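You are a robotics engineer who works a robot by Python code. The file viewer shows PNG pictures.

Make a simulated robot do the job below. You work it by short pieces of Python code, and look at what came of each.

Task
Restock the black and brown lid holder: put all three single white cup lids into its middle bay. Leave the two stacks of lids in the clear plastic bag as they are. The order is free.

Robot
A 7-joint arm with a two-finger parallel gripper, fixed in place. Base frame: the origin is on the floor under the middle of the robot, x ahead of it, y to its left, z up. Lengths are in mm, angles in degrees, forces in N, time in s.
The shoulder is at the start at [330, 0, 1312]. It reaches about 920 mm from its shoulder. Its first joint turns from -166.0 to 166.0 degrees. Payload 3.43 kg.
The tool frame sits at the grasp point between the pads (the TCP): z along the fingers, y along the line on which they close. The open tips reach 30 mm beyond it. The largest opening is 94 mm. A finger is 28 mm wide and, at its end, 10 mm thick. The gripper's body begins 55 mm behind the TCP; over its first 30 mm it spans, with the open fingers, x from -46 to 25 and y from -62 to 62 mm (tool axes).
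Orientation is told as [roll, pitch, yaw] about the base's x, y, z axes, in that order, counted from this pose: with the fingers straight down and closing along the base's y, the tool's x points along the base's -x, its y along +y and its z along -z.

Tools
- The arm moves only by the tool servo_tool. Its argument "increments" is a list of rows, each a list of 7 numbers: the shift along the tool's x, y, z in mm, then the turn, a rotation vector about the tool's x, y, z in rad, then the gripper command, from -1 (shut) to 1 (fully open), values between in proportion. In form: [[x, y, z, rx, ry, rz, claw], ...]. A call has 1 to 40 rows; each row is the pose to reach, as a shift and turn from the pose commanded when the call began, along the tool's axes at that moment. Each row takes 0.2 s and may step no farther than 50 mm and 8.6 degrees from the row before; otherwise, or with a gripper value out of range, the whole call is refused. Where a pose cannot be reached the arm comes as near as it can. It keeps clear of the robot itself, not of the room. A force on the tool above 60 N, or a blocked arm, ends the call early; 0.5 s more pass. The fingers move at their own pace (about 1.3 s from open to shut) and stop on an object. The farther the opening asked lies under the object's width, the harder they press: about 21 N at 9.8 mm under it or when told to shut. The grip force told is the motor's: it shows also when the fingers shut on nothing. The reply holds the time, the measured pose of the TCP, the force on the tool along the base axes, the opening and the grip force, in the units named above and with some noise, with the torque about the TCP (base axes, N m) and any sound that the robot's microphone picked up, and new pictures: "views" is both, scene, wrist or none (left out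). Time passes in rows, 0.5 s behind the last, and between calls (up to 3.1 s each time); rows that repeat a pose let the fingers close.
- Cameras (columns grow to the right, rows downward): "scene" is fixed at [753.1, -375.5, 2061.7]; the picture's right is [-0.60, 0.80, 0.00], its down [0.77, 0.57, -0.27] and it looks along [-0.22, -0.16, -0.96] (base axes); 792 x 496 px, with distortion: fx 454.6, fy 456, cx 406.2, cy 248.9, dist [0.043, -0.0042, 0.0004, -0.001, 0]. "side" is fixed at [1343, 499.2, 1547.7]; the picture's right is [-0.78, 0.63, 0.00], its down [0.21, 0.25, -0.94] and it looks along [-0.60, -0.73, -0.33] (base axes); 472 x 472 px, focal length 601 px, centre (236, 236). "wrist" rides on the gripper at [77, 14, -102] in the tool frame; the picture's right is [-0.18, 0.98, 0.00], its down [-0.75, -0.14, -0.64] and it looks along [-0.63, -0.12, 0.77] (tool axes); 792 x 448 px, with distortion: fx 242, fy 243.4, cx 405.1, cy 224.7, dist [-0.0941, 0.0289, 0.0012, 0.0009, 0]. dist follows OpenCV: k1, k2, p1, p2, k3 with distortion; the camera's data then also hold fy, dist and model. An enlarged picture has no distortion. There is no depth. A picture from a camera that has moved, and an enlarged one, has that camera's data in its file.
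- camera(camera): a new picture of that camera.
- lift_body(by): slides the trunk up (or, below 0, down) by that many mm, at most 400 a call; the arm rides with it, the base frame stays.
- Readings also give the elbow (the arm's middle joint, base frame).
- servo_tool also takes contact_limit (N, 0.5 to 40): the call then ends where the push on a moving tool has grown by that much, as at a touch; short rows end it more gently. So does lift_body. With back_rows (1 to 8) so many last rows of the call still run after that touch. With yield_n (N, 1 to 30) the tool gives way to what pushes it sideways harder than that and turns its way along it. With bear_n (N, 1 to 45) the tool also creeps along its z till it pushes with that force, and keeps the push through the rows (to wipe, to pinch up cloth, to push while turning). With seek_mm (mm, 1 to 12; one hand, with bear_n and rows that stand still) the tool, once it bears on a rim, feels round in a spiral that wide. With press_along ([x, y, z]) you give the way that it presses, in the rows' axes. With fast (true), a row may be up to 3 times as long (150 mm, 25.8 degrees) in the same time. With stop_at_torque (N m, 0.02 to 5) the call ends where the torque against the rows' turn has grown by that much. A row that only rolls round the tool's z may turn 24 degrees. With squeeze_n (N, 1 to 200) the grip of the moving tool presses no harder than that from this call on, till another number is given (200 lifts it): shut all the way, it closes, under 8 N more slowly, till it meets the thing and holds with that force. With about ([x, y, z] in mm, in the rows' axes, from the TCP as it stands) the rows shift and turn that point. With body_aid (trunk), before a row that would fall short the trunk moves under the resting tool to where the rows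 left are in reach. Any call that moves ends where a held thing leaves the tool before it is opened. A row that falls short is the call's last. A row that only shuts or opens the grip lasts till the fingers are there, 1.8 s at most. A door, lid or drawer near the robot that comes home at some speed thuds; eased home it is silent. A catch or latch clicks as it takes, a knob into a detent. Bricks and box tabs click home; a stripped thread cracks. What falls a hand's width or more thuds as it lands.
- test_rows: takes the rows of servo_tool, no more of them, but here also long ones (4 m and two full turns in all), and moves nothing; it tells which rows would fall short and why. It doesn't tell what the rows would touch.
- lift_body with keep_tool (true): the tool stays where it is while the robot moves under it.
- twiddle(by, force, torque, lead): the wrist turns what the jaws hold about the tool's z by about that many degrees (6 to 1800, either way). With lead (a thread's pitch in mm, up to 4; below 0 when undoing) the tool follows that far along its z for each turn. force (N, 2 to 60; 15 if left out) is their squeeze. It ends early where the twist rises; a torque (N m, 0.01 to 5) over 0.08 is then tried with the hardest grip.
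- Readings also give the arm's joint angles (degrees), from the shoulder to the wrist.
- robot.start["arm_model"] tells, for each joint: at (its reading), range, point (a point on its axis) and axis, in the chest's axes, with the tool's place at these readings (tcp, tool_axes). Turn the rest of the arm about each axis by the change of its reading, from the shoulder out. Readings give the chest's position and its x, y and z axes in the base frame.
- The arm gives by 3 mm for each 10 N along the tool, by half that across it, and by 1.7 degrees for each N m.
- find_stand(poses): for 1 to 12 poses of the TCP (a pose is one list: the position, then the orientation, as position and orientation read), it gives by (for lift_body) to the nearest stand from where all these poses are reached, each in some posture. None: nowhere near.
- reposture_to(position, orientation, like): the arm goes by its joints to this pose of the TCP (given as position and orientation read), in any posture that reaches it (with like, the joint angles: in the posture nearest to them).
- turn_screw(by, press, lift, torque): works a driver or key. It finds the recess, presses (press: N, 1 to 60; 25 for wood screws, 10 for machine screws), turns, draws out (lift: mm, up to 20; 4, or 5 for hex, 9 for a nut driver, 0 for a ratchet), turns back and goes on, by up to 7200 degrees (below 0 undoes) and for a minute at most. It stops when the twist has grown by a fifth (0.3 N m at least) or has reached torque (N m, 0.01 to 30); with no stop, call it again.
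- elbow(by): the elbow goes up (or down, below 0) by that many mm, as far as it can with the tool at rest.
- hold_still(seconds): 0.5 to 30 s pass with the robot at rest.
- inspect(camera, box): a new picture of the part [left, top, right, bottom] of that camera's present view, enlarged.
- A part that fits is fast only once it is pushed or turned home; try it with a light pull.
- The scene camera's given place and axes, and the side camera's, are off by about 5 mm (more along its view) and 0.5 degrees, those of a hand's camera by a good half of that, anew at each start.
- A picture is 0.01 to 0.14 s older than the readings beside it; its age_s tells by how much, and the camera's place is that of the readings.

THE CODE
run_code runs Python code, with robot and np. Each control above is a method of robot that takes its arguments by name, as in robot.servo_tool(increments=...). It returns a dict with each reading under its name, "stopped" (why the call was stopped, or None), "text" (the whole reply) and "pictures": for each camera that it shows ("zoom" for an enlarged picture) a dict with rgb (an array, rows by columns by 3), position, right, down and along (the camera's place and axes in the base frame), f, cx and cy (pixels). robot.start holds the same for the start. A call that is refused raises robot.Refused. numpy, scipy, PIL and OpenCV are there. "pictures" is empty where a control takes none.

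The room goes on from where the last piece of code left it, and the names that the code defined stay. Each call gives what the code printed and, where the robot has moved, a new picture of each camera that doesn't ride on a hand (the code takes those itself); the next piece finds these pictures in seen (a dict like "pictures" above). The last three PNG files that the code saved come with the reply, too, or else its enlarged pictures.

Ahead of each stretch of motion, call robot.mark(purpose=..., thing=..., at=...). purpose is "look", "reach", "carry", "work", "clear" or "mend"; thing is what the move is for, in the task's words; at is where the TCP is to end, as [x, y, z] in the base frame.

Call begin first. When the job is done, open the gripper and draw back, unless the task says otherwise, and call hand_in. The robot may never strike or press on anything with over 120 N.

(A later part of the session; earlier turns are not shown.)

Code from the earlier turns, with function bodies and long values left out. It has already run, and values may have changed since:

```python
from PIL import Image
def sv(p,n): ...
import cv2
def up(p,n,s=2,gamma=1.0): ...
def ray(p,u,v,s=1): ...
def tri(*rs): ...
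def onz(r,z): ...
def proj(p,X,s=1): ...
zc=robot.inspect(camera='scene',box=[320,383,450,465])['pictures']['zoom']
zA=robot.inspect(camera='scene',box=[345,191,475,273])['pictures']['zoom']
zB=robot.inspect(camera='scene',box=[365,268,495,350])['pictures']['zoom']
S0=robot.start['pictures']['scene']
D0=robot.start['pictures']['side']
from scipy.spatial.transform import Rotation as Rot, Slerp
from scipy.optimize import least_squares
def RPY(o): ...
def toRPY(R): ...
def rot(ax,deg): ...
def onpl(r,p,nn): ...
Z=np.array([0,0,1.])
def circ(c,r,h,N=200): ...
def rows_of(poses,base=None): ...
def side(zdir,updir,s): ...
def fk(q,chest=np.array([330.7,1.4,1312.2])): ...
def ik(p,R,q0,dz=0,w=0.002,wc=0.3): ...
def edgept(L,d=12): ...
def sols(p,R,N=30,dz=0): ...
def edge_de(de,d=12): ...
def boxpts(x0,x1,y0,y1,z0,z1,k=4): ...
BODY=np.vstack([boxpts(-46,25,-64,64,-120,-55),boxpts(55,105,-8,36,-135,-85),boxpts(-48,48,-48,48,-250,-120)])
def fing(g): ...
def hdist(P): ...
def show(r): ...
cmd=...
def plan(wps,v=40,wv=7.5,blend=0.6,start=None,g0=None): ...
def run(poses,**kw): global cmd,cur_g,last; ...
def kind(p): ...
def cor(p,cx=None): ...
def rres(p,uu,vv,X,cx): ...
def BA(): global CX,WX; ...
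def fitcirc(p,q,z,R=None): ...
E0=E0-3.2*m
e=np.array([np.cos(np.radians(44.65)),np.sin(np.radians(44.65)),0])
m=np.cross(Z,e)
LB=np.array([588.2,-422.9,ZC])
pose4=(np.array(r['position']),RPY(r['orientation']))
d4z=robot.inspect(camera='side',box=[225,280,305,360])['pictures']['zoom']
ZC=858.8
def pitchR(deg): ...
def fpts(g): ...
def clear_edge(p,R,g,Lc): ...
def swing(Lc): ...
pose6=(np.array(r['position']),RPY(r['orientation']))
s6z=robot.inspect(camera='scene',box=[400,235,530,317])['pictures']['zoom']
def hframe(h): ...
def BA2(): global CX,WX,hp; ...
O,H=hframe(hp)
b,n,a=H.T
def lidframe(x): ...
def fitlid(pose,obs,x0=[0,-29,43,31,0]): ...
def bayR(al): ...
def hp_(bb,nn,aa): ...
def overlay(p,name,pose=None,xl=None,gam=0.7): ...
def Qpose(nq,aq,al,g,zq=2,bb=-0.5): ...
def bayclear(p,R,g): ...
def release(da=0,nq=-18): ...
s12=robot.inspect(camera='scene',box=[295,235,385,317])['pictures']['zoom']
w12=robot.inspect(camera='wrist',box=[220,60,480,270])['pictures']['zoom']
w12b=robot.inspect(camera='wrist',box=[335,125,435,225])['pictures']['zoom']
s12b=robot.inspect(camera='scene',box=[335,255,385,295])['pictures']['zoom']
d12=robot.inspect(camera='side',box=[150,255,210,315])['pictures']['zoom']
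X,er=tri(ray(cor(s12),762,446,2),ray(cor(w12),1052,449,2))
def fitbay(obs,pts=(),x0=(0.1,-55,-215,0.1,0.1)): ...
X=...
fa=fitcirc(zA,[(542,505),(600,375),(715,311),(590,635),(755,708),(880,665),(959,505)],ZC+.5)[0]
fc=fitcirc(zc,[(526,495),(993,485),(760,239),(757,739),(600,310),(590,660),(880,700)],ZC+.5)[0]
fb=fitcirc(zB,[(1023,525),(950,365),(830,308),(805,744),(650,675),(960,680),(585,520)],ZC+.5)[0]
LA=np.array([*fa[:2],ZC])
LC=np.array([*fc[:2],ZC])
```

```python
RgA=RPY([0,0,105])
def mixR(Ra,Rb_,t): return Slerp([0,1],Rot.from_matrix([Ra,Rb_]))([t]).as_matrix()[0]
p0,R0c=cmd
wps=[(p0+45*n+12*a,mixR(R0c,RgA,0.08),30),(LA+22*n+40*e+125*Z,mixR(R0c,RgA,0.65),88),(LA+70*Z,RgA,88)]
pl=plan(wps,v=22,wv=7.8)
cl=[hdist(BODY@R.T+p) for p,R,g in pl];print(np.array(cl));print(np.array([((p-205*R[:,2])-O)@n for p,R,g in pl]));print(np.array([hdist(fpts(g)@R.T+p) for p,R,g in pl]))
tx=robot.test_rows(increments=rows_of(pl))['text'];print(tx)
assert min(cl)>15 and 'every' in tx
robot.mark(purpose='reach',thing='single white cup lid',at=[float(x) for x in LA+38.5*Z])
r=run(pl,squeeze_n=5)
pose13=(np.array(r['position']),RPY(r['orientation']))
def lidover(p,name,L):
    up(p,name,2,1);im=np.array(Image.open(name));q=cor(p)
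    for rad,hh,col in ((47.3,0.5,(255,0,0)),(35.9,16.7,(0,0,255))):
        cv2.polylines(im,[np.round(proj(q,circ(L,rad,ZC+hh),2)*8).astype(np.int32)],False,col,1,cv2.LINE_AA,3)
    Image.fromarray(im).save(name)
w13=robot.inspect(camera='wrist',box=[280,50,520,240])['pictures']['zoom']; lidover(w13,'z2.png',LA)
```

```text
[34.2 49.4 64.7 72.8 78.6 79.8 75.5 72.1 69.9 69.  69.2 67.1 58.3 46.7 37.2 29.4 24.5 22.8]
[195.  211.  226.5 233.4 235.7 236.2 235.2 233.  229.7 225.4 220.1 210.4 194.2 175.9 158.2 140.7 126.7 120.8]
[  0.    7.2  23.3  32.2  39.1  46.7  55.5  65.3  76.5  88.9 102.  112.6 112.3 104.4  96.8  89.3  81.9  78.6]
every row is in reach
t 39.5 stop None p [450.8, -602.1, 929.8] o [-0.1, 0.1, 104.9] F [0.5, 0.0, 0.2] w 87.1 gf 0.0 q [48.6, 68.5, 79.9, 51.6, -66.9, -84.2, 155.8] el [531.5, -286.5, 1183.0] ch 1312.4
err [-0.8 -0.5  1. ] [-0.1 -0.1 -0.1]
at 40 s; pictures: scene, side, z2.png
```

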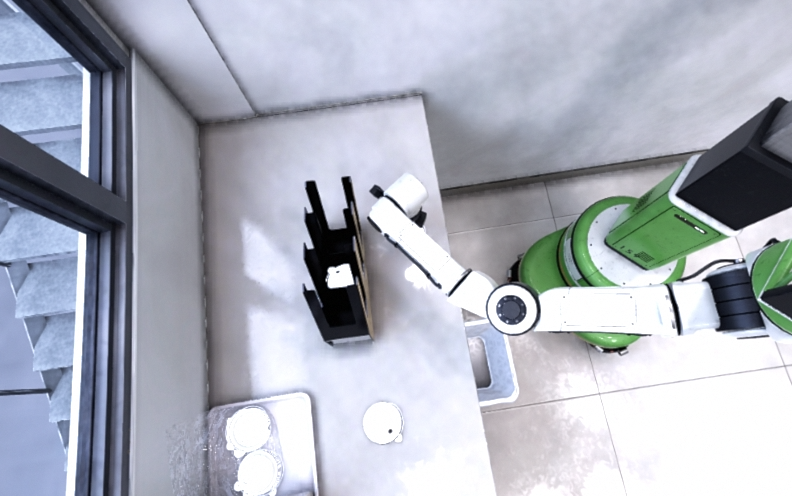

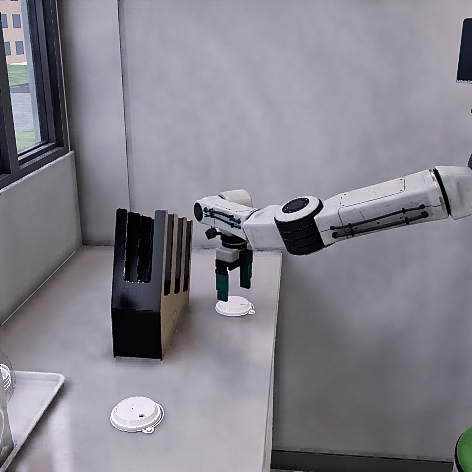

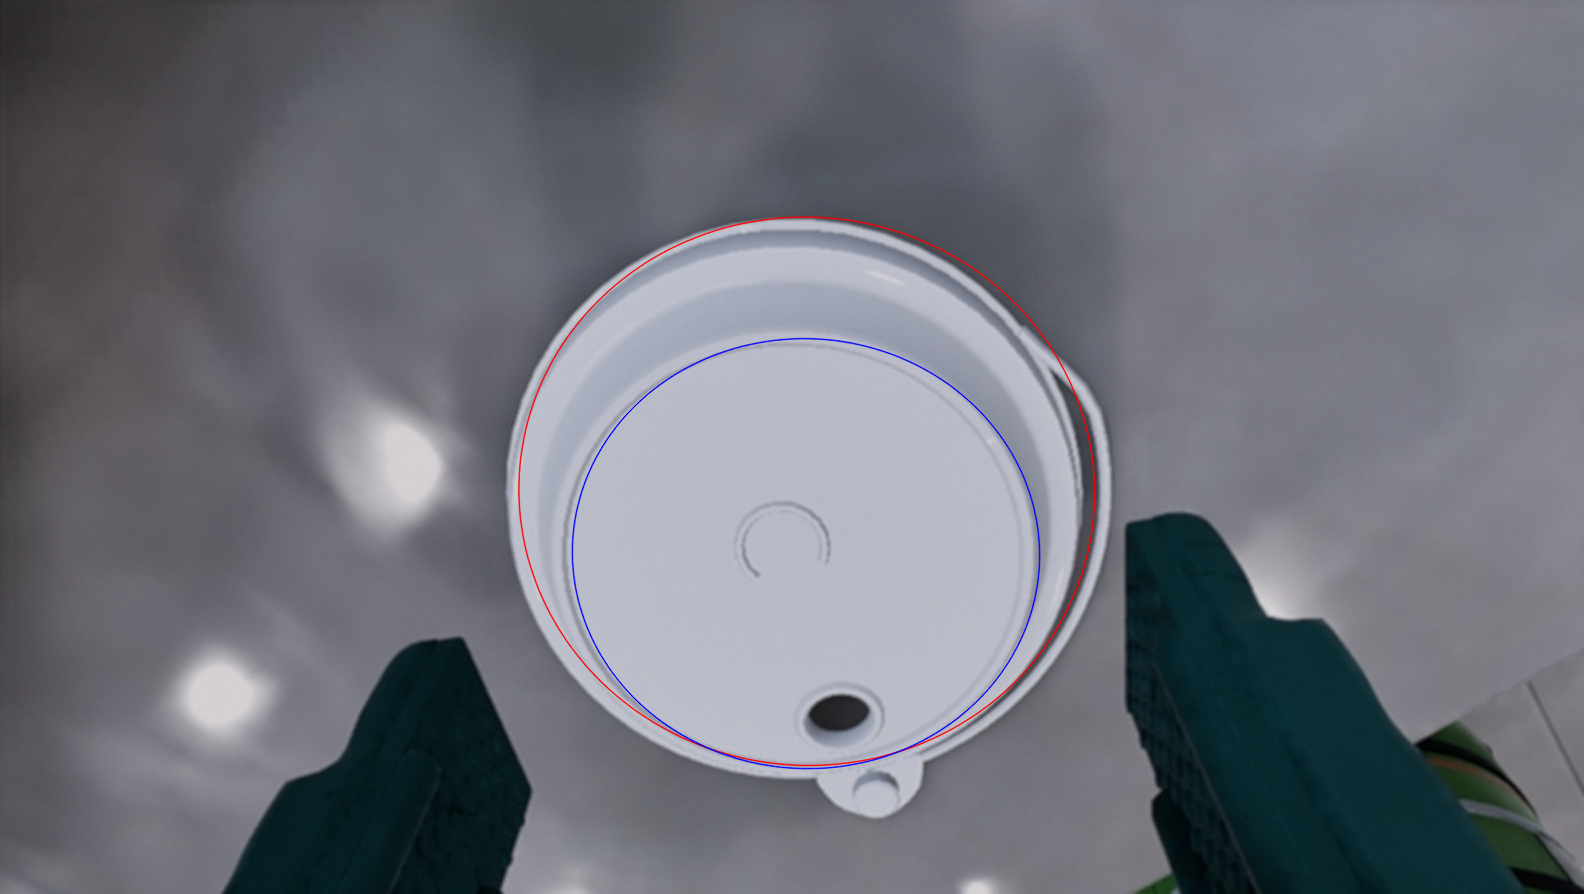

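```python
f_,er=fitcirc(w13,[(507,490),(545,350),(650,255),(795,218),(940,260),(1020,330),(1081,480)],ZC+.5);print(f_,er)
f2,er=fitcirc(w13,[(566,550),(610,425),(700,362),(790,344),(900,372),(985,445),(1021,545),(800,766)],ZC+16.7);print(f2,er)
LA=np.array([*(f_[:2]+f2[:2])/2,ZC])
tabA=np.degrees(np.arctan2(*(onz(ray(cor(w13),876,797,2),ZC+5.5)-LA)[[1,0]]));print(tabA)
assert np.linalg.norm(LA[:2]-[451.6,-601.6])<4
r=run(plan([(LA+55*Z,RgA,88),(LA+38.3*Z,RgA,88)],v=10)+[(LA+38.3*Z,RgA,68)],squeeze_n=5)
if 74<r['width']<82 and r['gripper_force']>2.5:
    G=edge_de(-200,13)
    yr=105+270.65-tabA
    Rr=RPY([0,0,yr])
    pl=plan([(LA+46*Z,RgA,68),((LA+G)/2+10*m+46*Z,RPY([0,0,(105+yr)/2]),68),(G+46*Z,Rr,68),(G+38.5*Z,Rr,68)],v=20,wv=8.2,blend=0.4)
    print(min(hdist(BODY@R.T+p) for p,R,g in pl),len(pl),robot.test_rows(increments=rows_of(pl))['text'])
    robot.mark(purpose='carry',thing='single white cup lid',at=[float(x) for x in G+38.5*Z])
    r=run(pl)
pose14=(np.array(r['position']),RPY(r['orientation']))
w14=robot.inspect(camera='wrist',box=[280,70,520,260])['pictures']['zoom']; lidover(w14,'z2.png',pose14[0])
```

```text
[ 453.6 -601.2   47.2] 0.18998925224239827
[ 453.5 -601.3   35.2] 0.24105942233534705
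110.79045432411378
t 41.7 stop None p [454.7, -601.4, 898.2] o [0.2, 0.2, 105.1] F [-0.7, -0.4, 2.4] w 80.4 gf 3.3 q [49.5, 66.1, 79.8, 47.7, -65.6, -81.2, 158.1] el [525.1, -284.0, 1168.6] ch 1312.4
err [ 1.2 -0.2  1.1] [-0.2  0.1  0.1]
21.727002963122697 22 every row is in reach
t 47.3 stop None p [480.7, -433.9, 902.3] o [-0.6, 0.1, -95.0] F [-1.0, 0.6, 15.5] w 75.2 gf 5.5 q [18.7, 44.6, 73.6, 93.5, -44.6, -104.0, -4.4] el [573.5, -118.4, 1053.7] ch 1311.0
err [0.8 0.3 4.3] [0.2 0.6 0.1]
at 47 s; pictures: scene, side, z2.png
```

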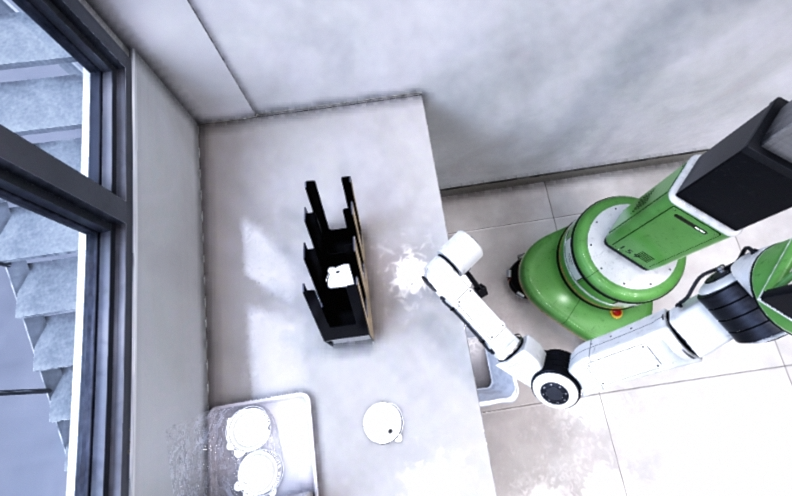

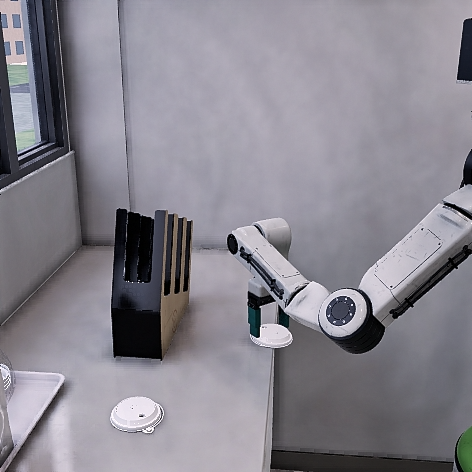

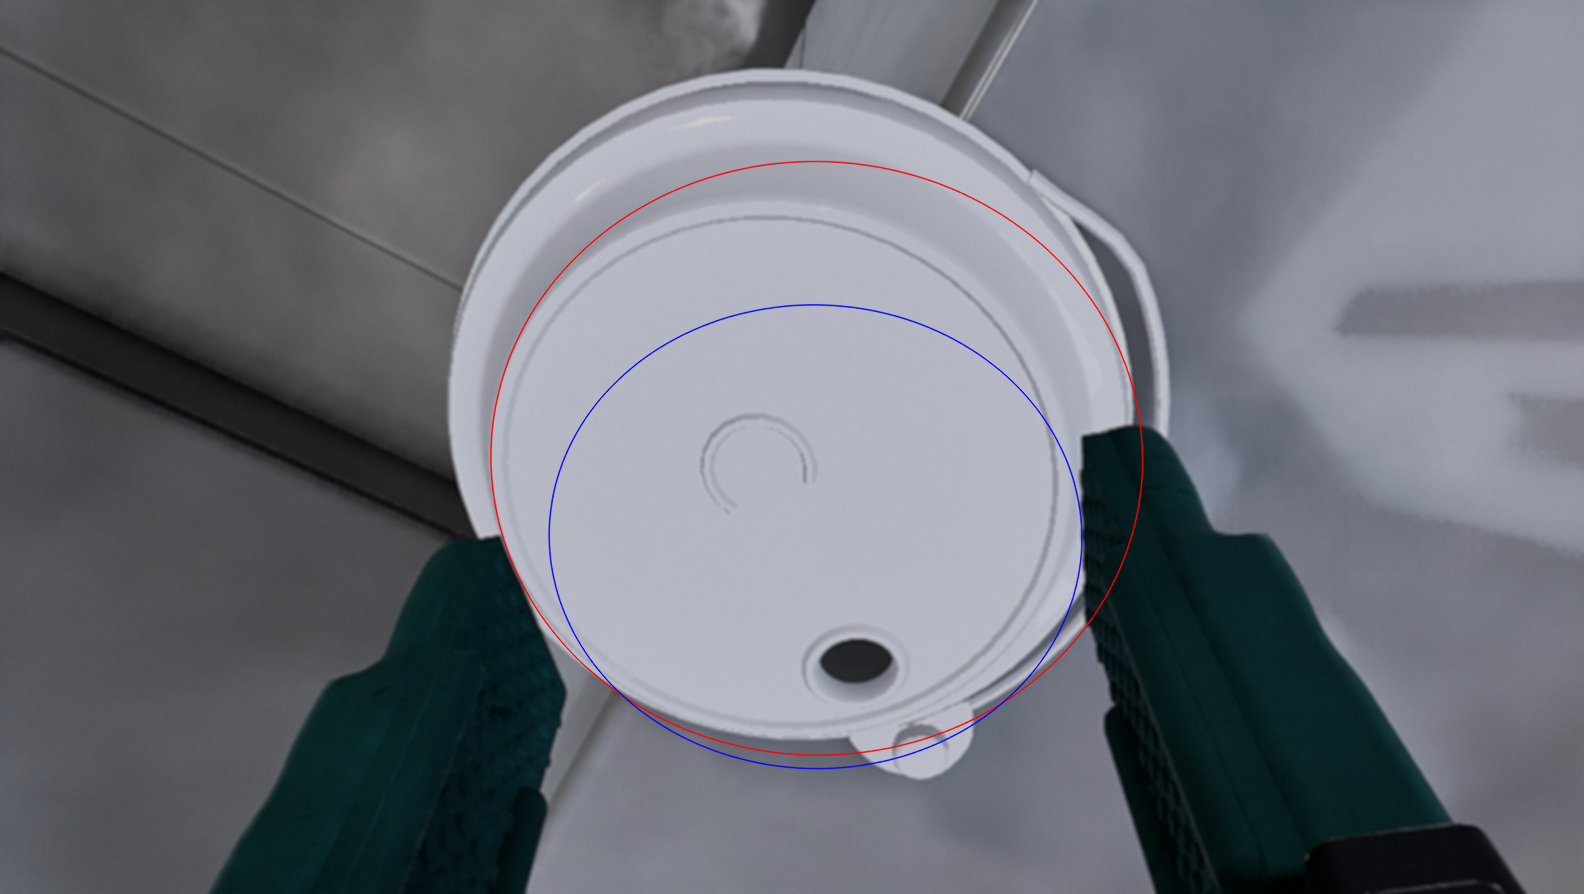

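```python
d14=robot.inspect(camera='side',box=[230,290,310,370])['pictures']['zoom']; lidover(d14,'z1.png',pose14[0])
def fitfree(obs,c0):
    t=np.linspace(0,2*np.pi,2000);Bm=np.stack([e,m,Z],1)
    rs=[(ray(cor(p),uu,vv,2),rad,hh) for p,rad,hh,q in obs for uu,vv in q]
    def f(x):
        R=Bm@rot([1,0,0],x[3])@rot([0,1,0],x[4]);c=c0+Bm@x[:3];res=[]
        for (o,d),rad,hh in rs:
            C=np.stack([rad*np.cos(t),rad*np.sin(t),0*t+hh],1)@R.T+c
            cc=c+hh*R[:,2];X=onpl((o,d),cc,R[:,2])
            res.append(np.linalg.norm(np.cross(C-o,d),axis=1).min()*np.sign(np.linalg.norm(X-cc)-rad))
        return np.array(res)
    J=lambda x:np.stack([(f(x+0.05*np.eye(5)[i])-f(x-0.05*np.eye(5)[i]))/0.1 for i in range(5)],1)
    rr=least_squares(f,np.full(5,0.1),jac=J);print(rr.x,'res',rr.fun);return rr.x
c0=np.array([*pose14[0][:2],ZC]);print('tcp from edge',(c0-E0)@m)
ob14=[(w14,47.2,.5,[(448,400),(480,245),(590,115),(780,68),(940,110),(1030,175),(1110,290),(1134,400)]),(w14,35.2,16.7,[(506,460),(550,325),(660,238),(770,217),(900,248),(1010,340),(1055,480),(1020,610),(800,724),(620,670)])]
x=fitfree(ob14,c0)
```

```text
tcp from edge -13.34161743782762
[ 6.7  8.4  1.9 -2.5 -0.3] res [ 0.1  0.1  0.5 -0.1 -0.4 -0.4  0.   0.3 -0.2 -0.2  0.1  0.1  0.1  0.1 -0.1  0.2 -0.1 -0.1]
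at 47 s; pictures: z1.png
```

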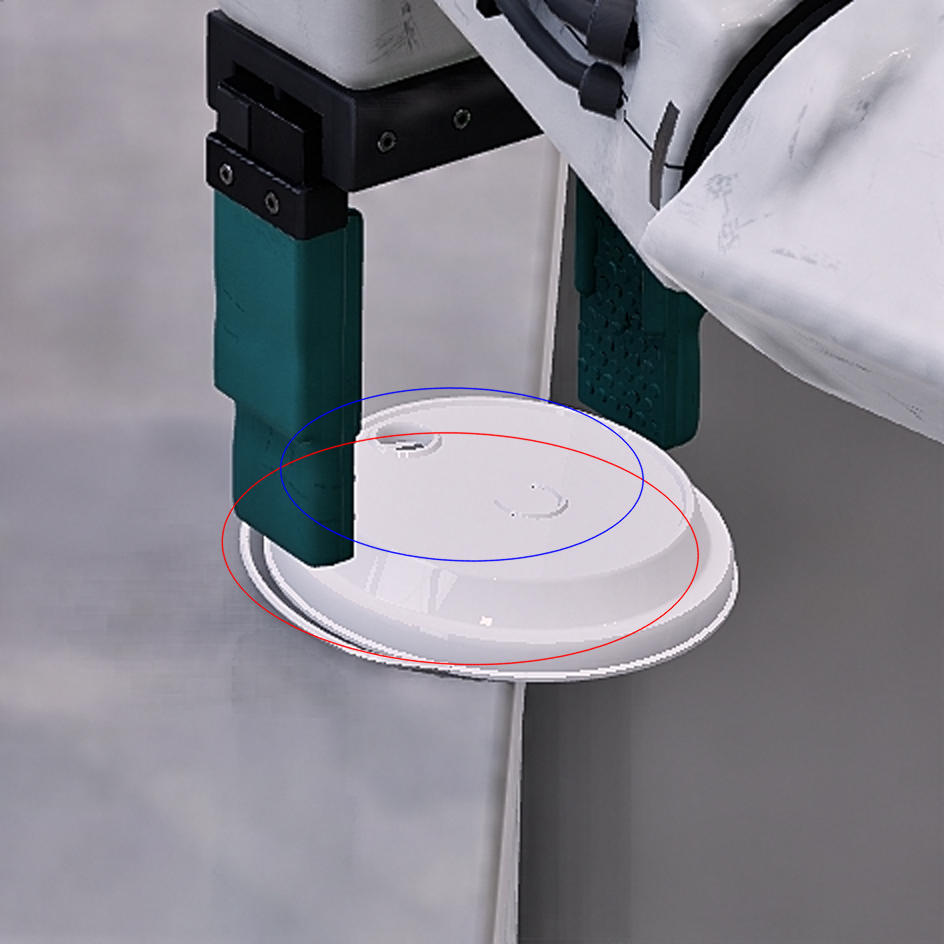

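```python
for sx,sy in ((1,1),(-1,-1),(1,-1),(-1,1)): print(sx,sy,proj(cor(d14),pose14[0]+pose14[1]@np.array([13.5*sx,sy*38,29.4]),2),proj(cor(w14),pose14[0]+pose14[1]@np.array([13.5*sx,sy*38,29.4]),2))
ob14d=[(d14,47.3,.3,[(739,578),(715,630),(640,668),(525,682),(420,672)]),(d14,37.1,16.7,[(480,397),(400,408),(600,413),(670,452),(692,495),(660,545),(580,573),(500,580),(400,565)])]
x=fitfree(ob14d,c0);x=fitfree(ob14d+ob14,c0)
print(fitcirc(d14,[(739,578),(715,630),(640,668),(525,682),(420,672)],ZC+.3),fitcirc(d14,ob14d[1][3],ZC+16.7),c0)
print('first lid top',fitcirc(d4z,[(530,497),(440,510),(356,580),(400,645),(530,676),(660,650),(712,595),(660,522)],ZC+16.7),pose4[0])
for p,uu,vv in [(w14,1032,0),(w14,963,118),(w14,612,700),(w14,545,810),(d14,524,690),(d14,552,395)]: print((onz(ray(cor(p),uu,vv,2),ZC-0.5)-c0)@m)
d14b=robot.inspect(camera='side',box=[245,312,297,364])['pictures']['zoom']; up(d14b,'z1.png',2,1.2)
```

```text
1 1 [[348.4 564.9]] [[1088.1  422.9]]
-1 -1 [[571.3 405.2]] [[581.2 679.9]]
1 -1 [[654.8 457.6]] [[516.3 522.9]]
-1 1 [[267.1 509.4]] [[1093.3  600. ]]
[ 4.2  8.6 -0.4 -0.4  0.7] res [-0.2  0.7  0.4 -0.2 -0.1 -0.   0.1  0.1 -0.   0.  -0.2 -0.6 -0.2  0.6]
[ 6.5  8.4  1.  -1.1  0.6] res [-0.   0.6  0.3 -0.1  0.1 -0.2 -0.3  0.2  0.2  0.  -0.3 -0.5 -0.   0.9 -0.1  0.   0.6 -0.1 -0.4 -0.4  0.3  0.8  0.2  0.2  0.2  0.1 -0.2 -0.3 -0.2
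  0.6  0.3  0.2]
(array([ 478.9, -421.1,   45.4]), np.float64(0.5046173937001726)) (array([ 478.7, -424.8,   37.8]), np.float64(0.4899218105423131)) [ 480.7 -433.9  858.8]
first lid top (array([ 476.8, -434.1,   36.5]), np.float64(1.273379816945571)) [ 478.4 -432.3  897.2]
10.456320898256914
10.4893576086571
12.31474696537277
12.965054323430437
15.379329246817825
15.599569841147806
at 47 s; pictures: z1.png
```

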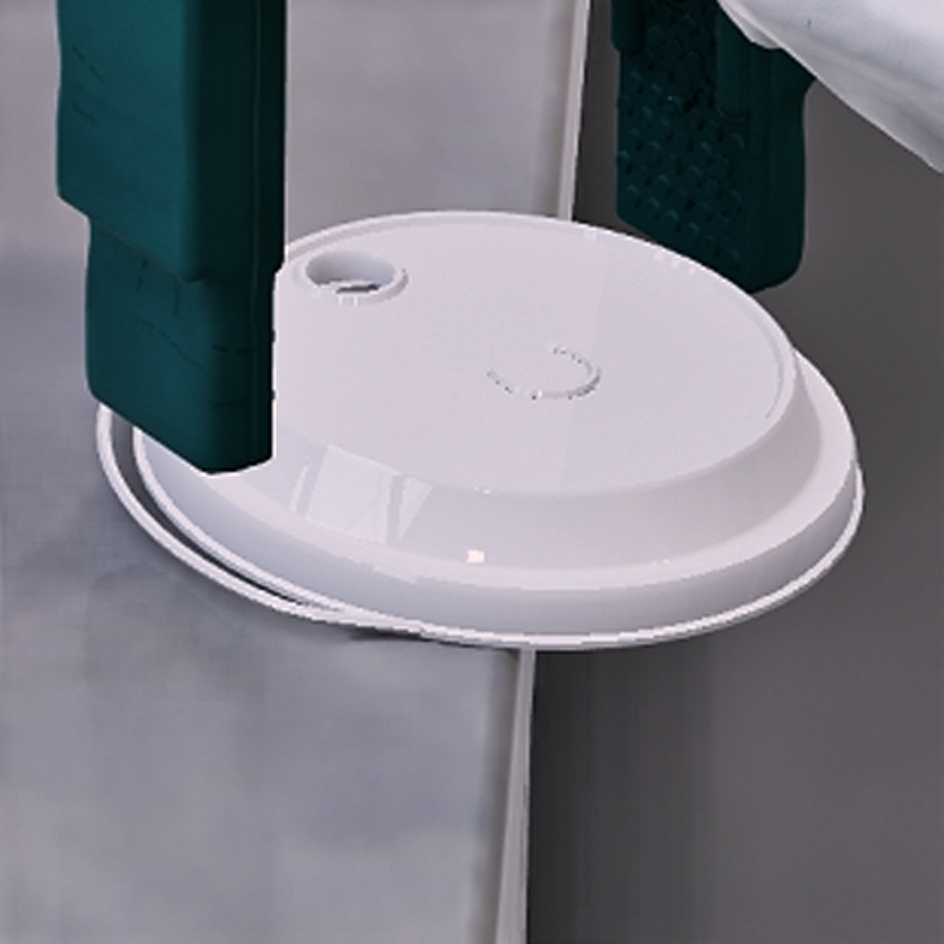

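```python
Lc=c0+6.3*e+8.2*m
robot.mark(purpose='mend',thing='single white cup lid',at=[float(x) for x in Lc-7*m+38.5*Z])
Rr=cmd[1];p0=cmd[0].copy();p1=Lc+38.7*Z
r=run([(p0,Rr,88),(p0*0.6+p1*0.4,Rr,88),(p1,Rr,88),(p1,Rr,68),(p1,Rr,68)],squeeze_n=6)
pose15=(np.array(r['position']),RPY(r['orientation']))
w15=robot.inspect(camera='wrist',box=[280,70,520,260])['pictures']['zoom']; lidover(w15,'z2.png',pose15[0])
d15=robot.inspect(camera='side',box=[230,290,310,370])['pictures']['zoom']; lidover(d15,'z1.png',pose15[0])
```

```text
t 51.2 stop None p [479.6, -422.4, 897.7] o [-0.2, -0.1, -94.9] F [-0.5, 0.5, 0.9] w 77.4 gf 3.9 q [16.3, 43.4, 75.2, 95.7, -43.3, -104.3, -4.5] el [572.3, -108.6, 1049.6] ch 1311.0
err [0.2 1.2 0.2] [-0.1  0.2  0.2]
at 51 s; pictures: scene, side, z2.png, z1.png
```

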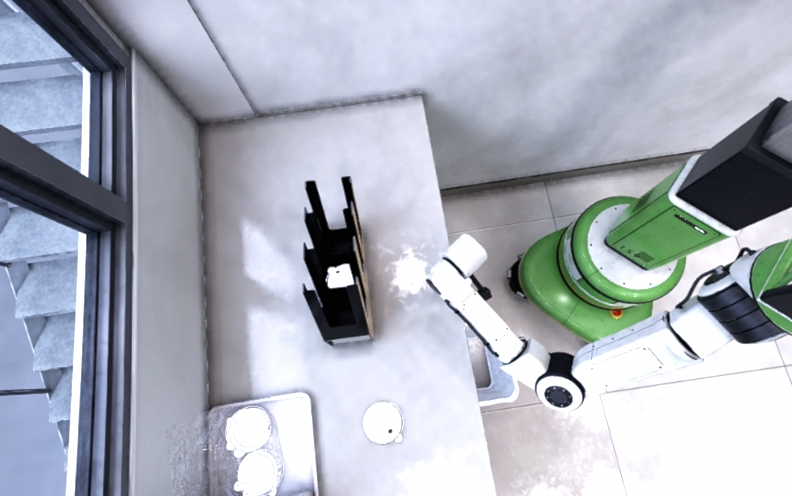

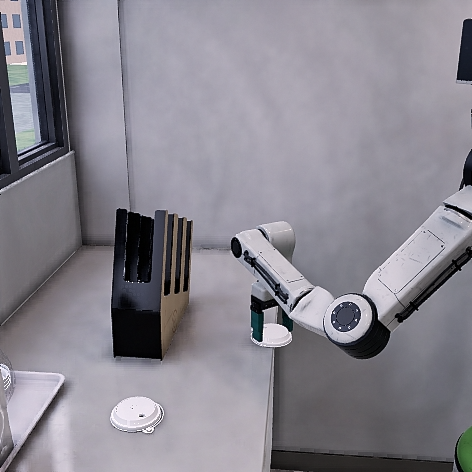

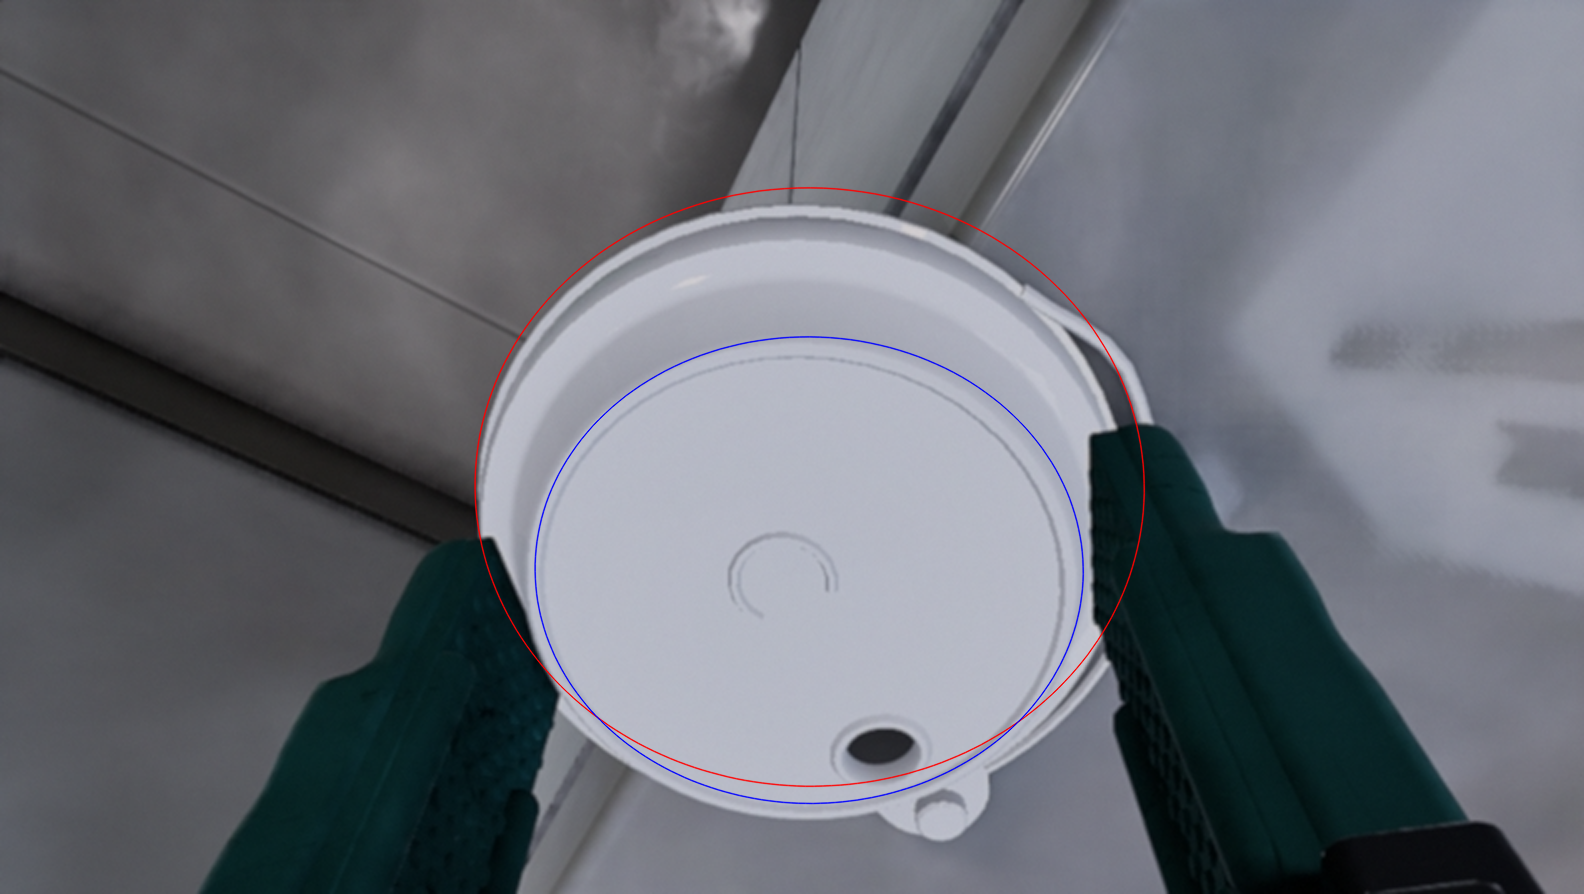

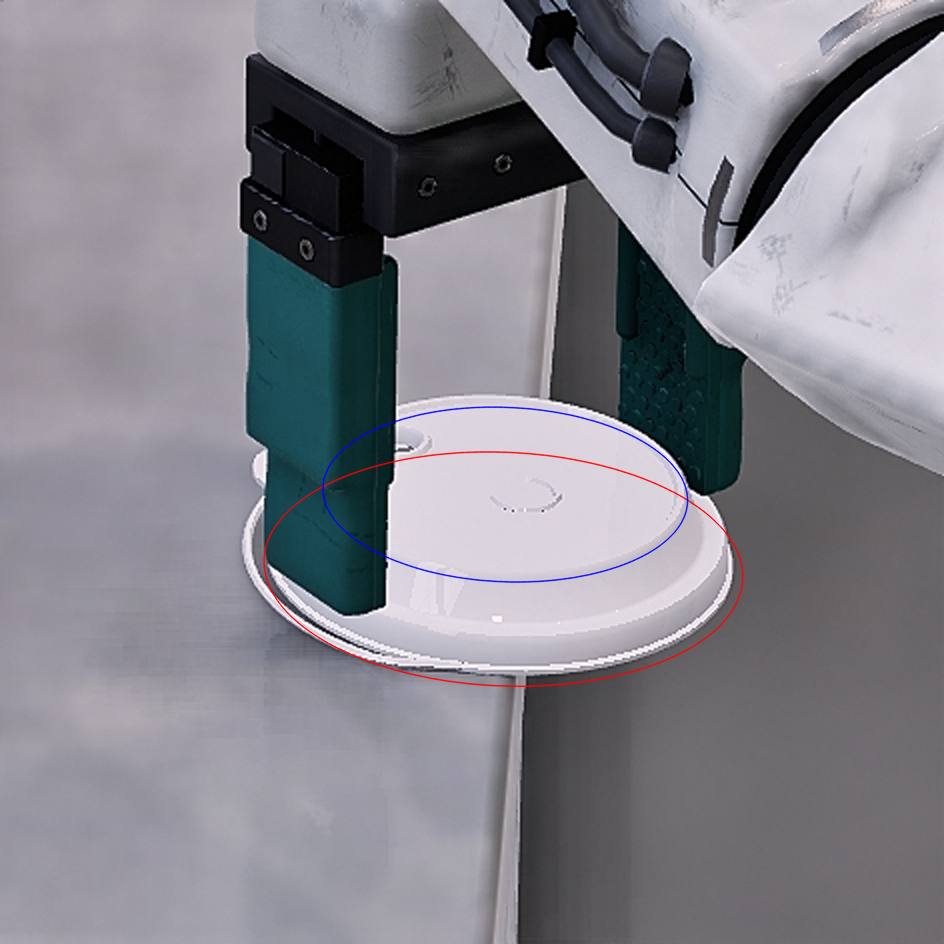

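```python
p0=cmd[0].copy()
r=run([(p0-2*m,Rr,68),(p0-4.5*m,Rr,68),(p0-6*m,Rr,68)])
pose16=(np.array(r['position']),RPY(r['orientation']))
Lc=np.array([*(pose16[0]-3.2*pose16[1][:,0])[:2],ZC]);print((Lc-E0)@m)
w16=robot.inspect(camera='wrist',box=[280,70,520,260])['pictures']['zoom']; lidover(w16,'z2.png',Lc)
d16=robot.inspect(camera='side',box=[230,290,310,370])['pictures']['zoom']; lidover(d16,'z1.png',Lc)
def swing2(Lc,dy):
    return [(Lc+70*Z+1*m,rot(Z,dy*0.97)@pitchR(89),88),(Lc+72*Z+48*m,rot(Z,dy*0.55)@pitchR(62),78),(Lc+44*Z+84*m,rot(Z,dy*0.2)@pitchR(33),60),(Lc+14*Z+77*m,pitchR(10),50),(Lc+8.8*Z+47*m,pitchR(0),42)]
dy=toRPY(Rr)[2]+135.35
pl=plan(swing2(Lc,dy),v=22,wv=7.5,g0=88)
for p,R,g in pl: print(np.array([(p-Lc)@m,(p-Lc)@Z,np.degrees(np.arcsin(-R[2,2])),g,*clear_edge(p,R,g,Lc)]))
print(robot.test_rows(increments=rows_of(pl))['text'])
```

```text
t 52.1 stop None p [482.6, -427.3, 896.9] o [-0.2, -0.1, -94.9] F [-0.5, 1.4, 3.8] w 76.4 gf 4.5 q [16.9, 43.8, 74.6, 94.5, -43.6, -103.9, -3.9] el [574.8, -109.2, 1051.5] ch 1311.0
err [-1.   0.6 -0.6] [-0.1  0.2  0.2]
-12.057668658336148
[ 1.  45.8 89.7 88.   3.3 16. ]
[ 2.3 60.9 88.6 87.7 13.1 32. ]
[ 8.5 69.3 84.7 86.4 19.4 41. ]
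[18.7 70.7 78.8 84.2 19.4 44. ]
[29.1 71.2 72.8 82.  20.6 47.7]
[39.7 71.4 66.7 79.7 23.3 52.2]
[49.2 69.6 60.6 76.9 24.  55.2]
[57.7 64.4 54.2 73.1 22.3 55.8]
[65.6 58.3 47.8 69.2 21.9 56.5]
[73.6 52.  41.3 65.2 23.5 58.1]
[80.3 45.6 34.9 61.4 24.8 58.9]
[82.1 37.7 28.3 58.  21.5 55.9]
[80.5 29.1 21.6 55.  16.9 49.7]
[77.7 20.5 14.8 52.  14.6 42.9]
[68.9 13.8  8.1 48.2 13.5 30.5]
[54.1 10.1  2.4 43.9 12.2 12.9]
[47.   8.8  0.  42.  12.2  4.9]
every row is in reach
at 52 s; pictures: scene, side, z2.png, z1.png
```

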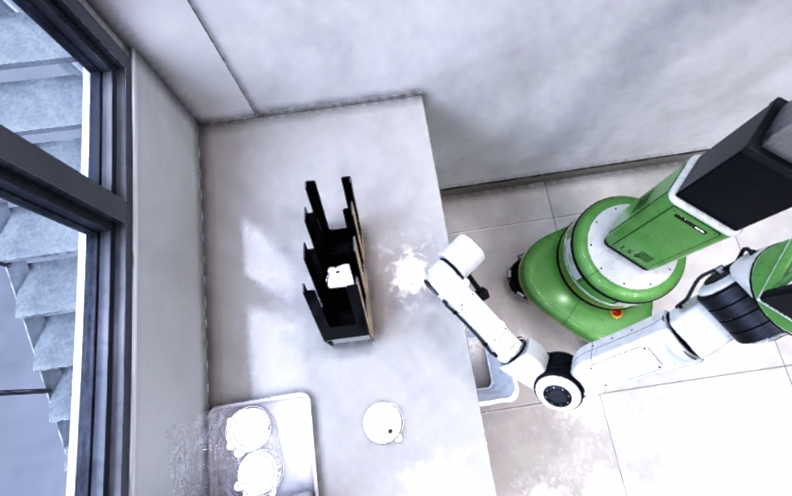

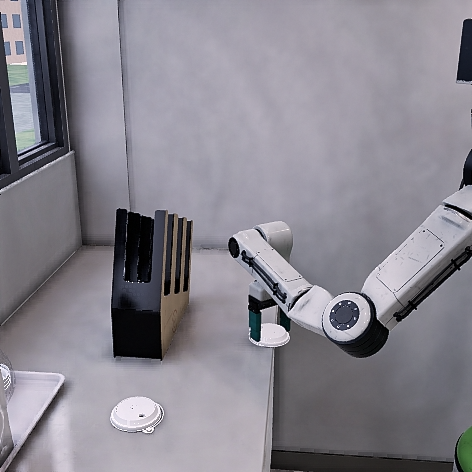

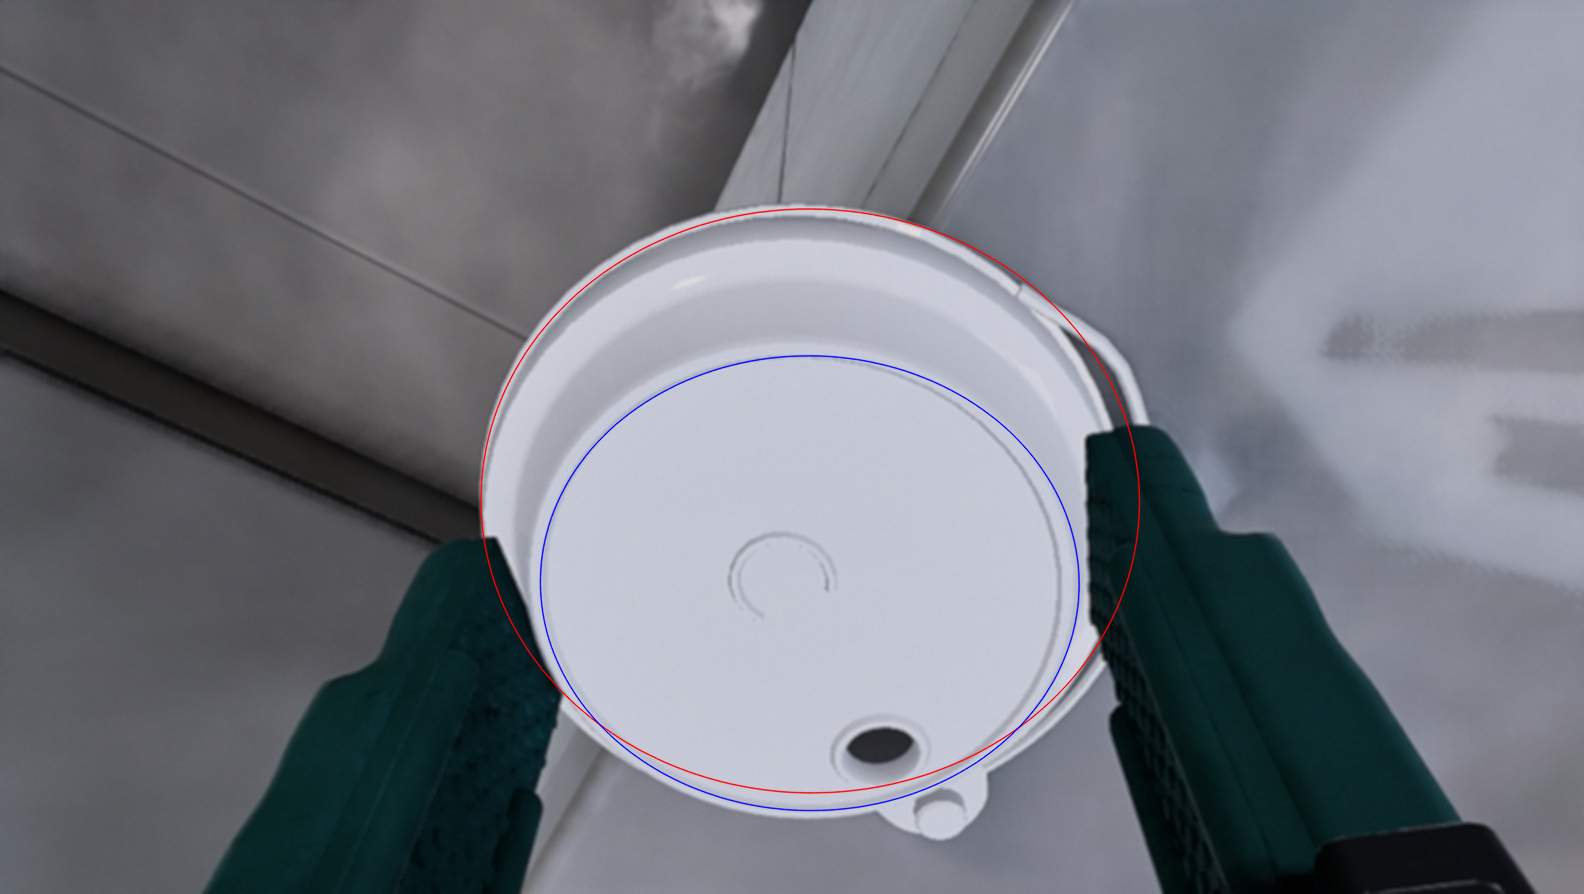

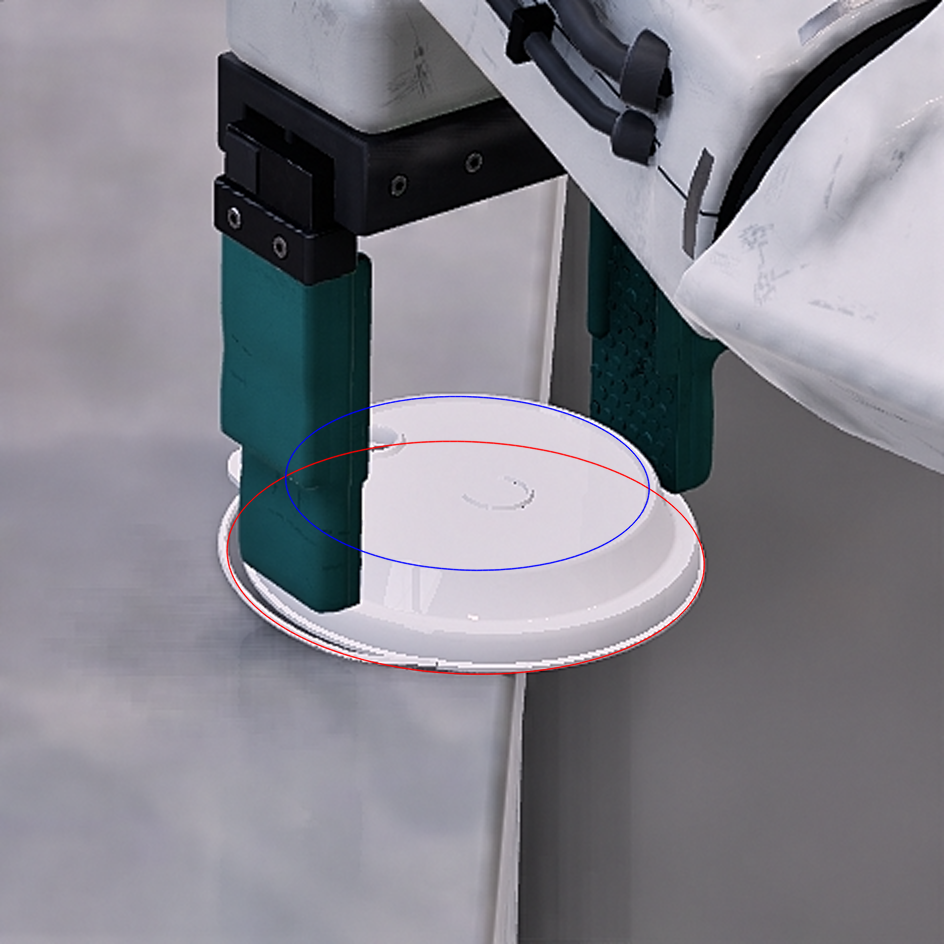

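```python
def swing2(Lc,dy):
    return [(Lc+70*Z+1*m,rot(Z,dy*0.97)@pitchR(89),88),(Lc+72*Z+48*m,rot(Z,dy*0.55)@pitchR(62),78),(Lc+44*Z+84*m,rot(Z,dy*0.2)@pitchR(33),60),(Lc+14*Z+77*m,pitchR(10),50),(Lc+8.8*Z+50*m,pitchR(0),42)]
robot.mark(purpose='clear',thing='single white cup lid',at=[float(x) for x in cmd[0]])
r=run([(cmd[0],cmd[1],88)])
robot.mark(purpose='reach',thing='single white cup lid',at=[float(x) for x in Lc+8.8*Z+50*m])
r=run(plan(swing2(Lc,dy),v=22,wv=7.5))
pose17=(np.array(r['position']),RPY(r['orientation']))
s17=robot.inspect(camera='scene',box=[400,235,530,317])['pictures']['zoom']; lidover(s17,'z1.png',Lc)
w17=robot.inspect(camera='wrist',box=[260,70,540,280])['pictures']['zoom']; lidover(w17,'z2.png',Lc)
print((Lc-pose17[0])@pose17[1])
```

```text
t 53.3 stop None p [482.9, -427.5, 896.5] o [-0.2, -0.1, -94.9] F [0.1, 0.2, -0.8] w 88.4 gf 0.0 q [16.9, 43.8, 74.6, 94.4, -43.5, -103.8, -3.9] el [574.8, -109.2, 1051.5] ch 1311.0
err [-0.7  0.4 -1. ] [-0.1  0.2  0.2]
t 57.2 stop None p [447.3, -394.1, 866.9] o [90.2, 0.0, -135.4] F [0.0, 0.6, 0.6] w 43.0 gf 0.0 q [23.9, 50.6, 134.5, 109.6, 47.4, -112.7, -18.8] el [567.7, -132.2, 1054.7] ch 1311.1
err [ 0.1  0.8 -0.7] [-0.1 -0.1 -0. ]
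[-0.6 -8.3 50.5]
at 57 s; pictures: scene, side, z1.png, z2.png
```

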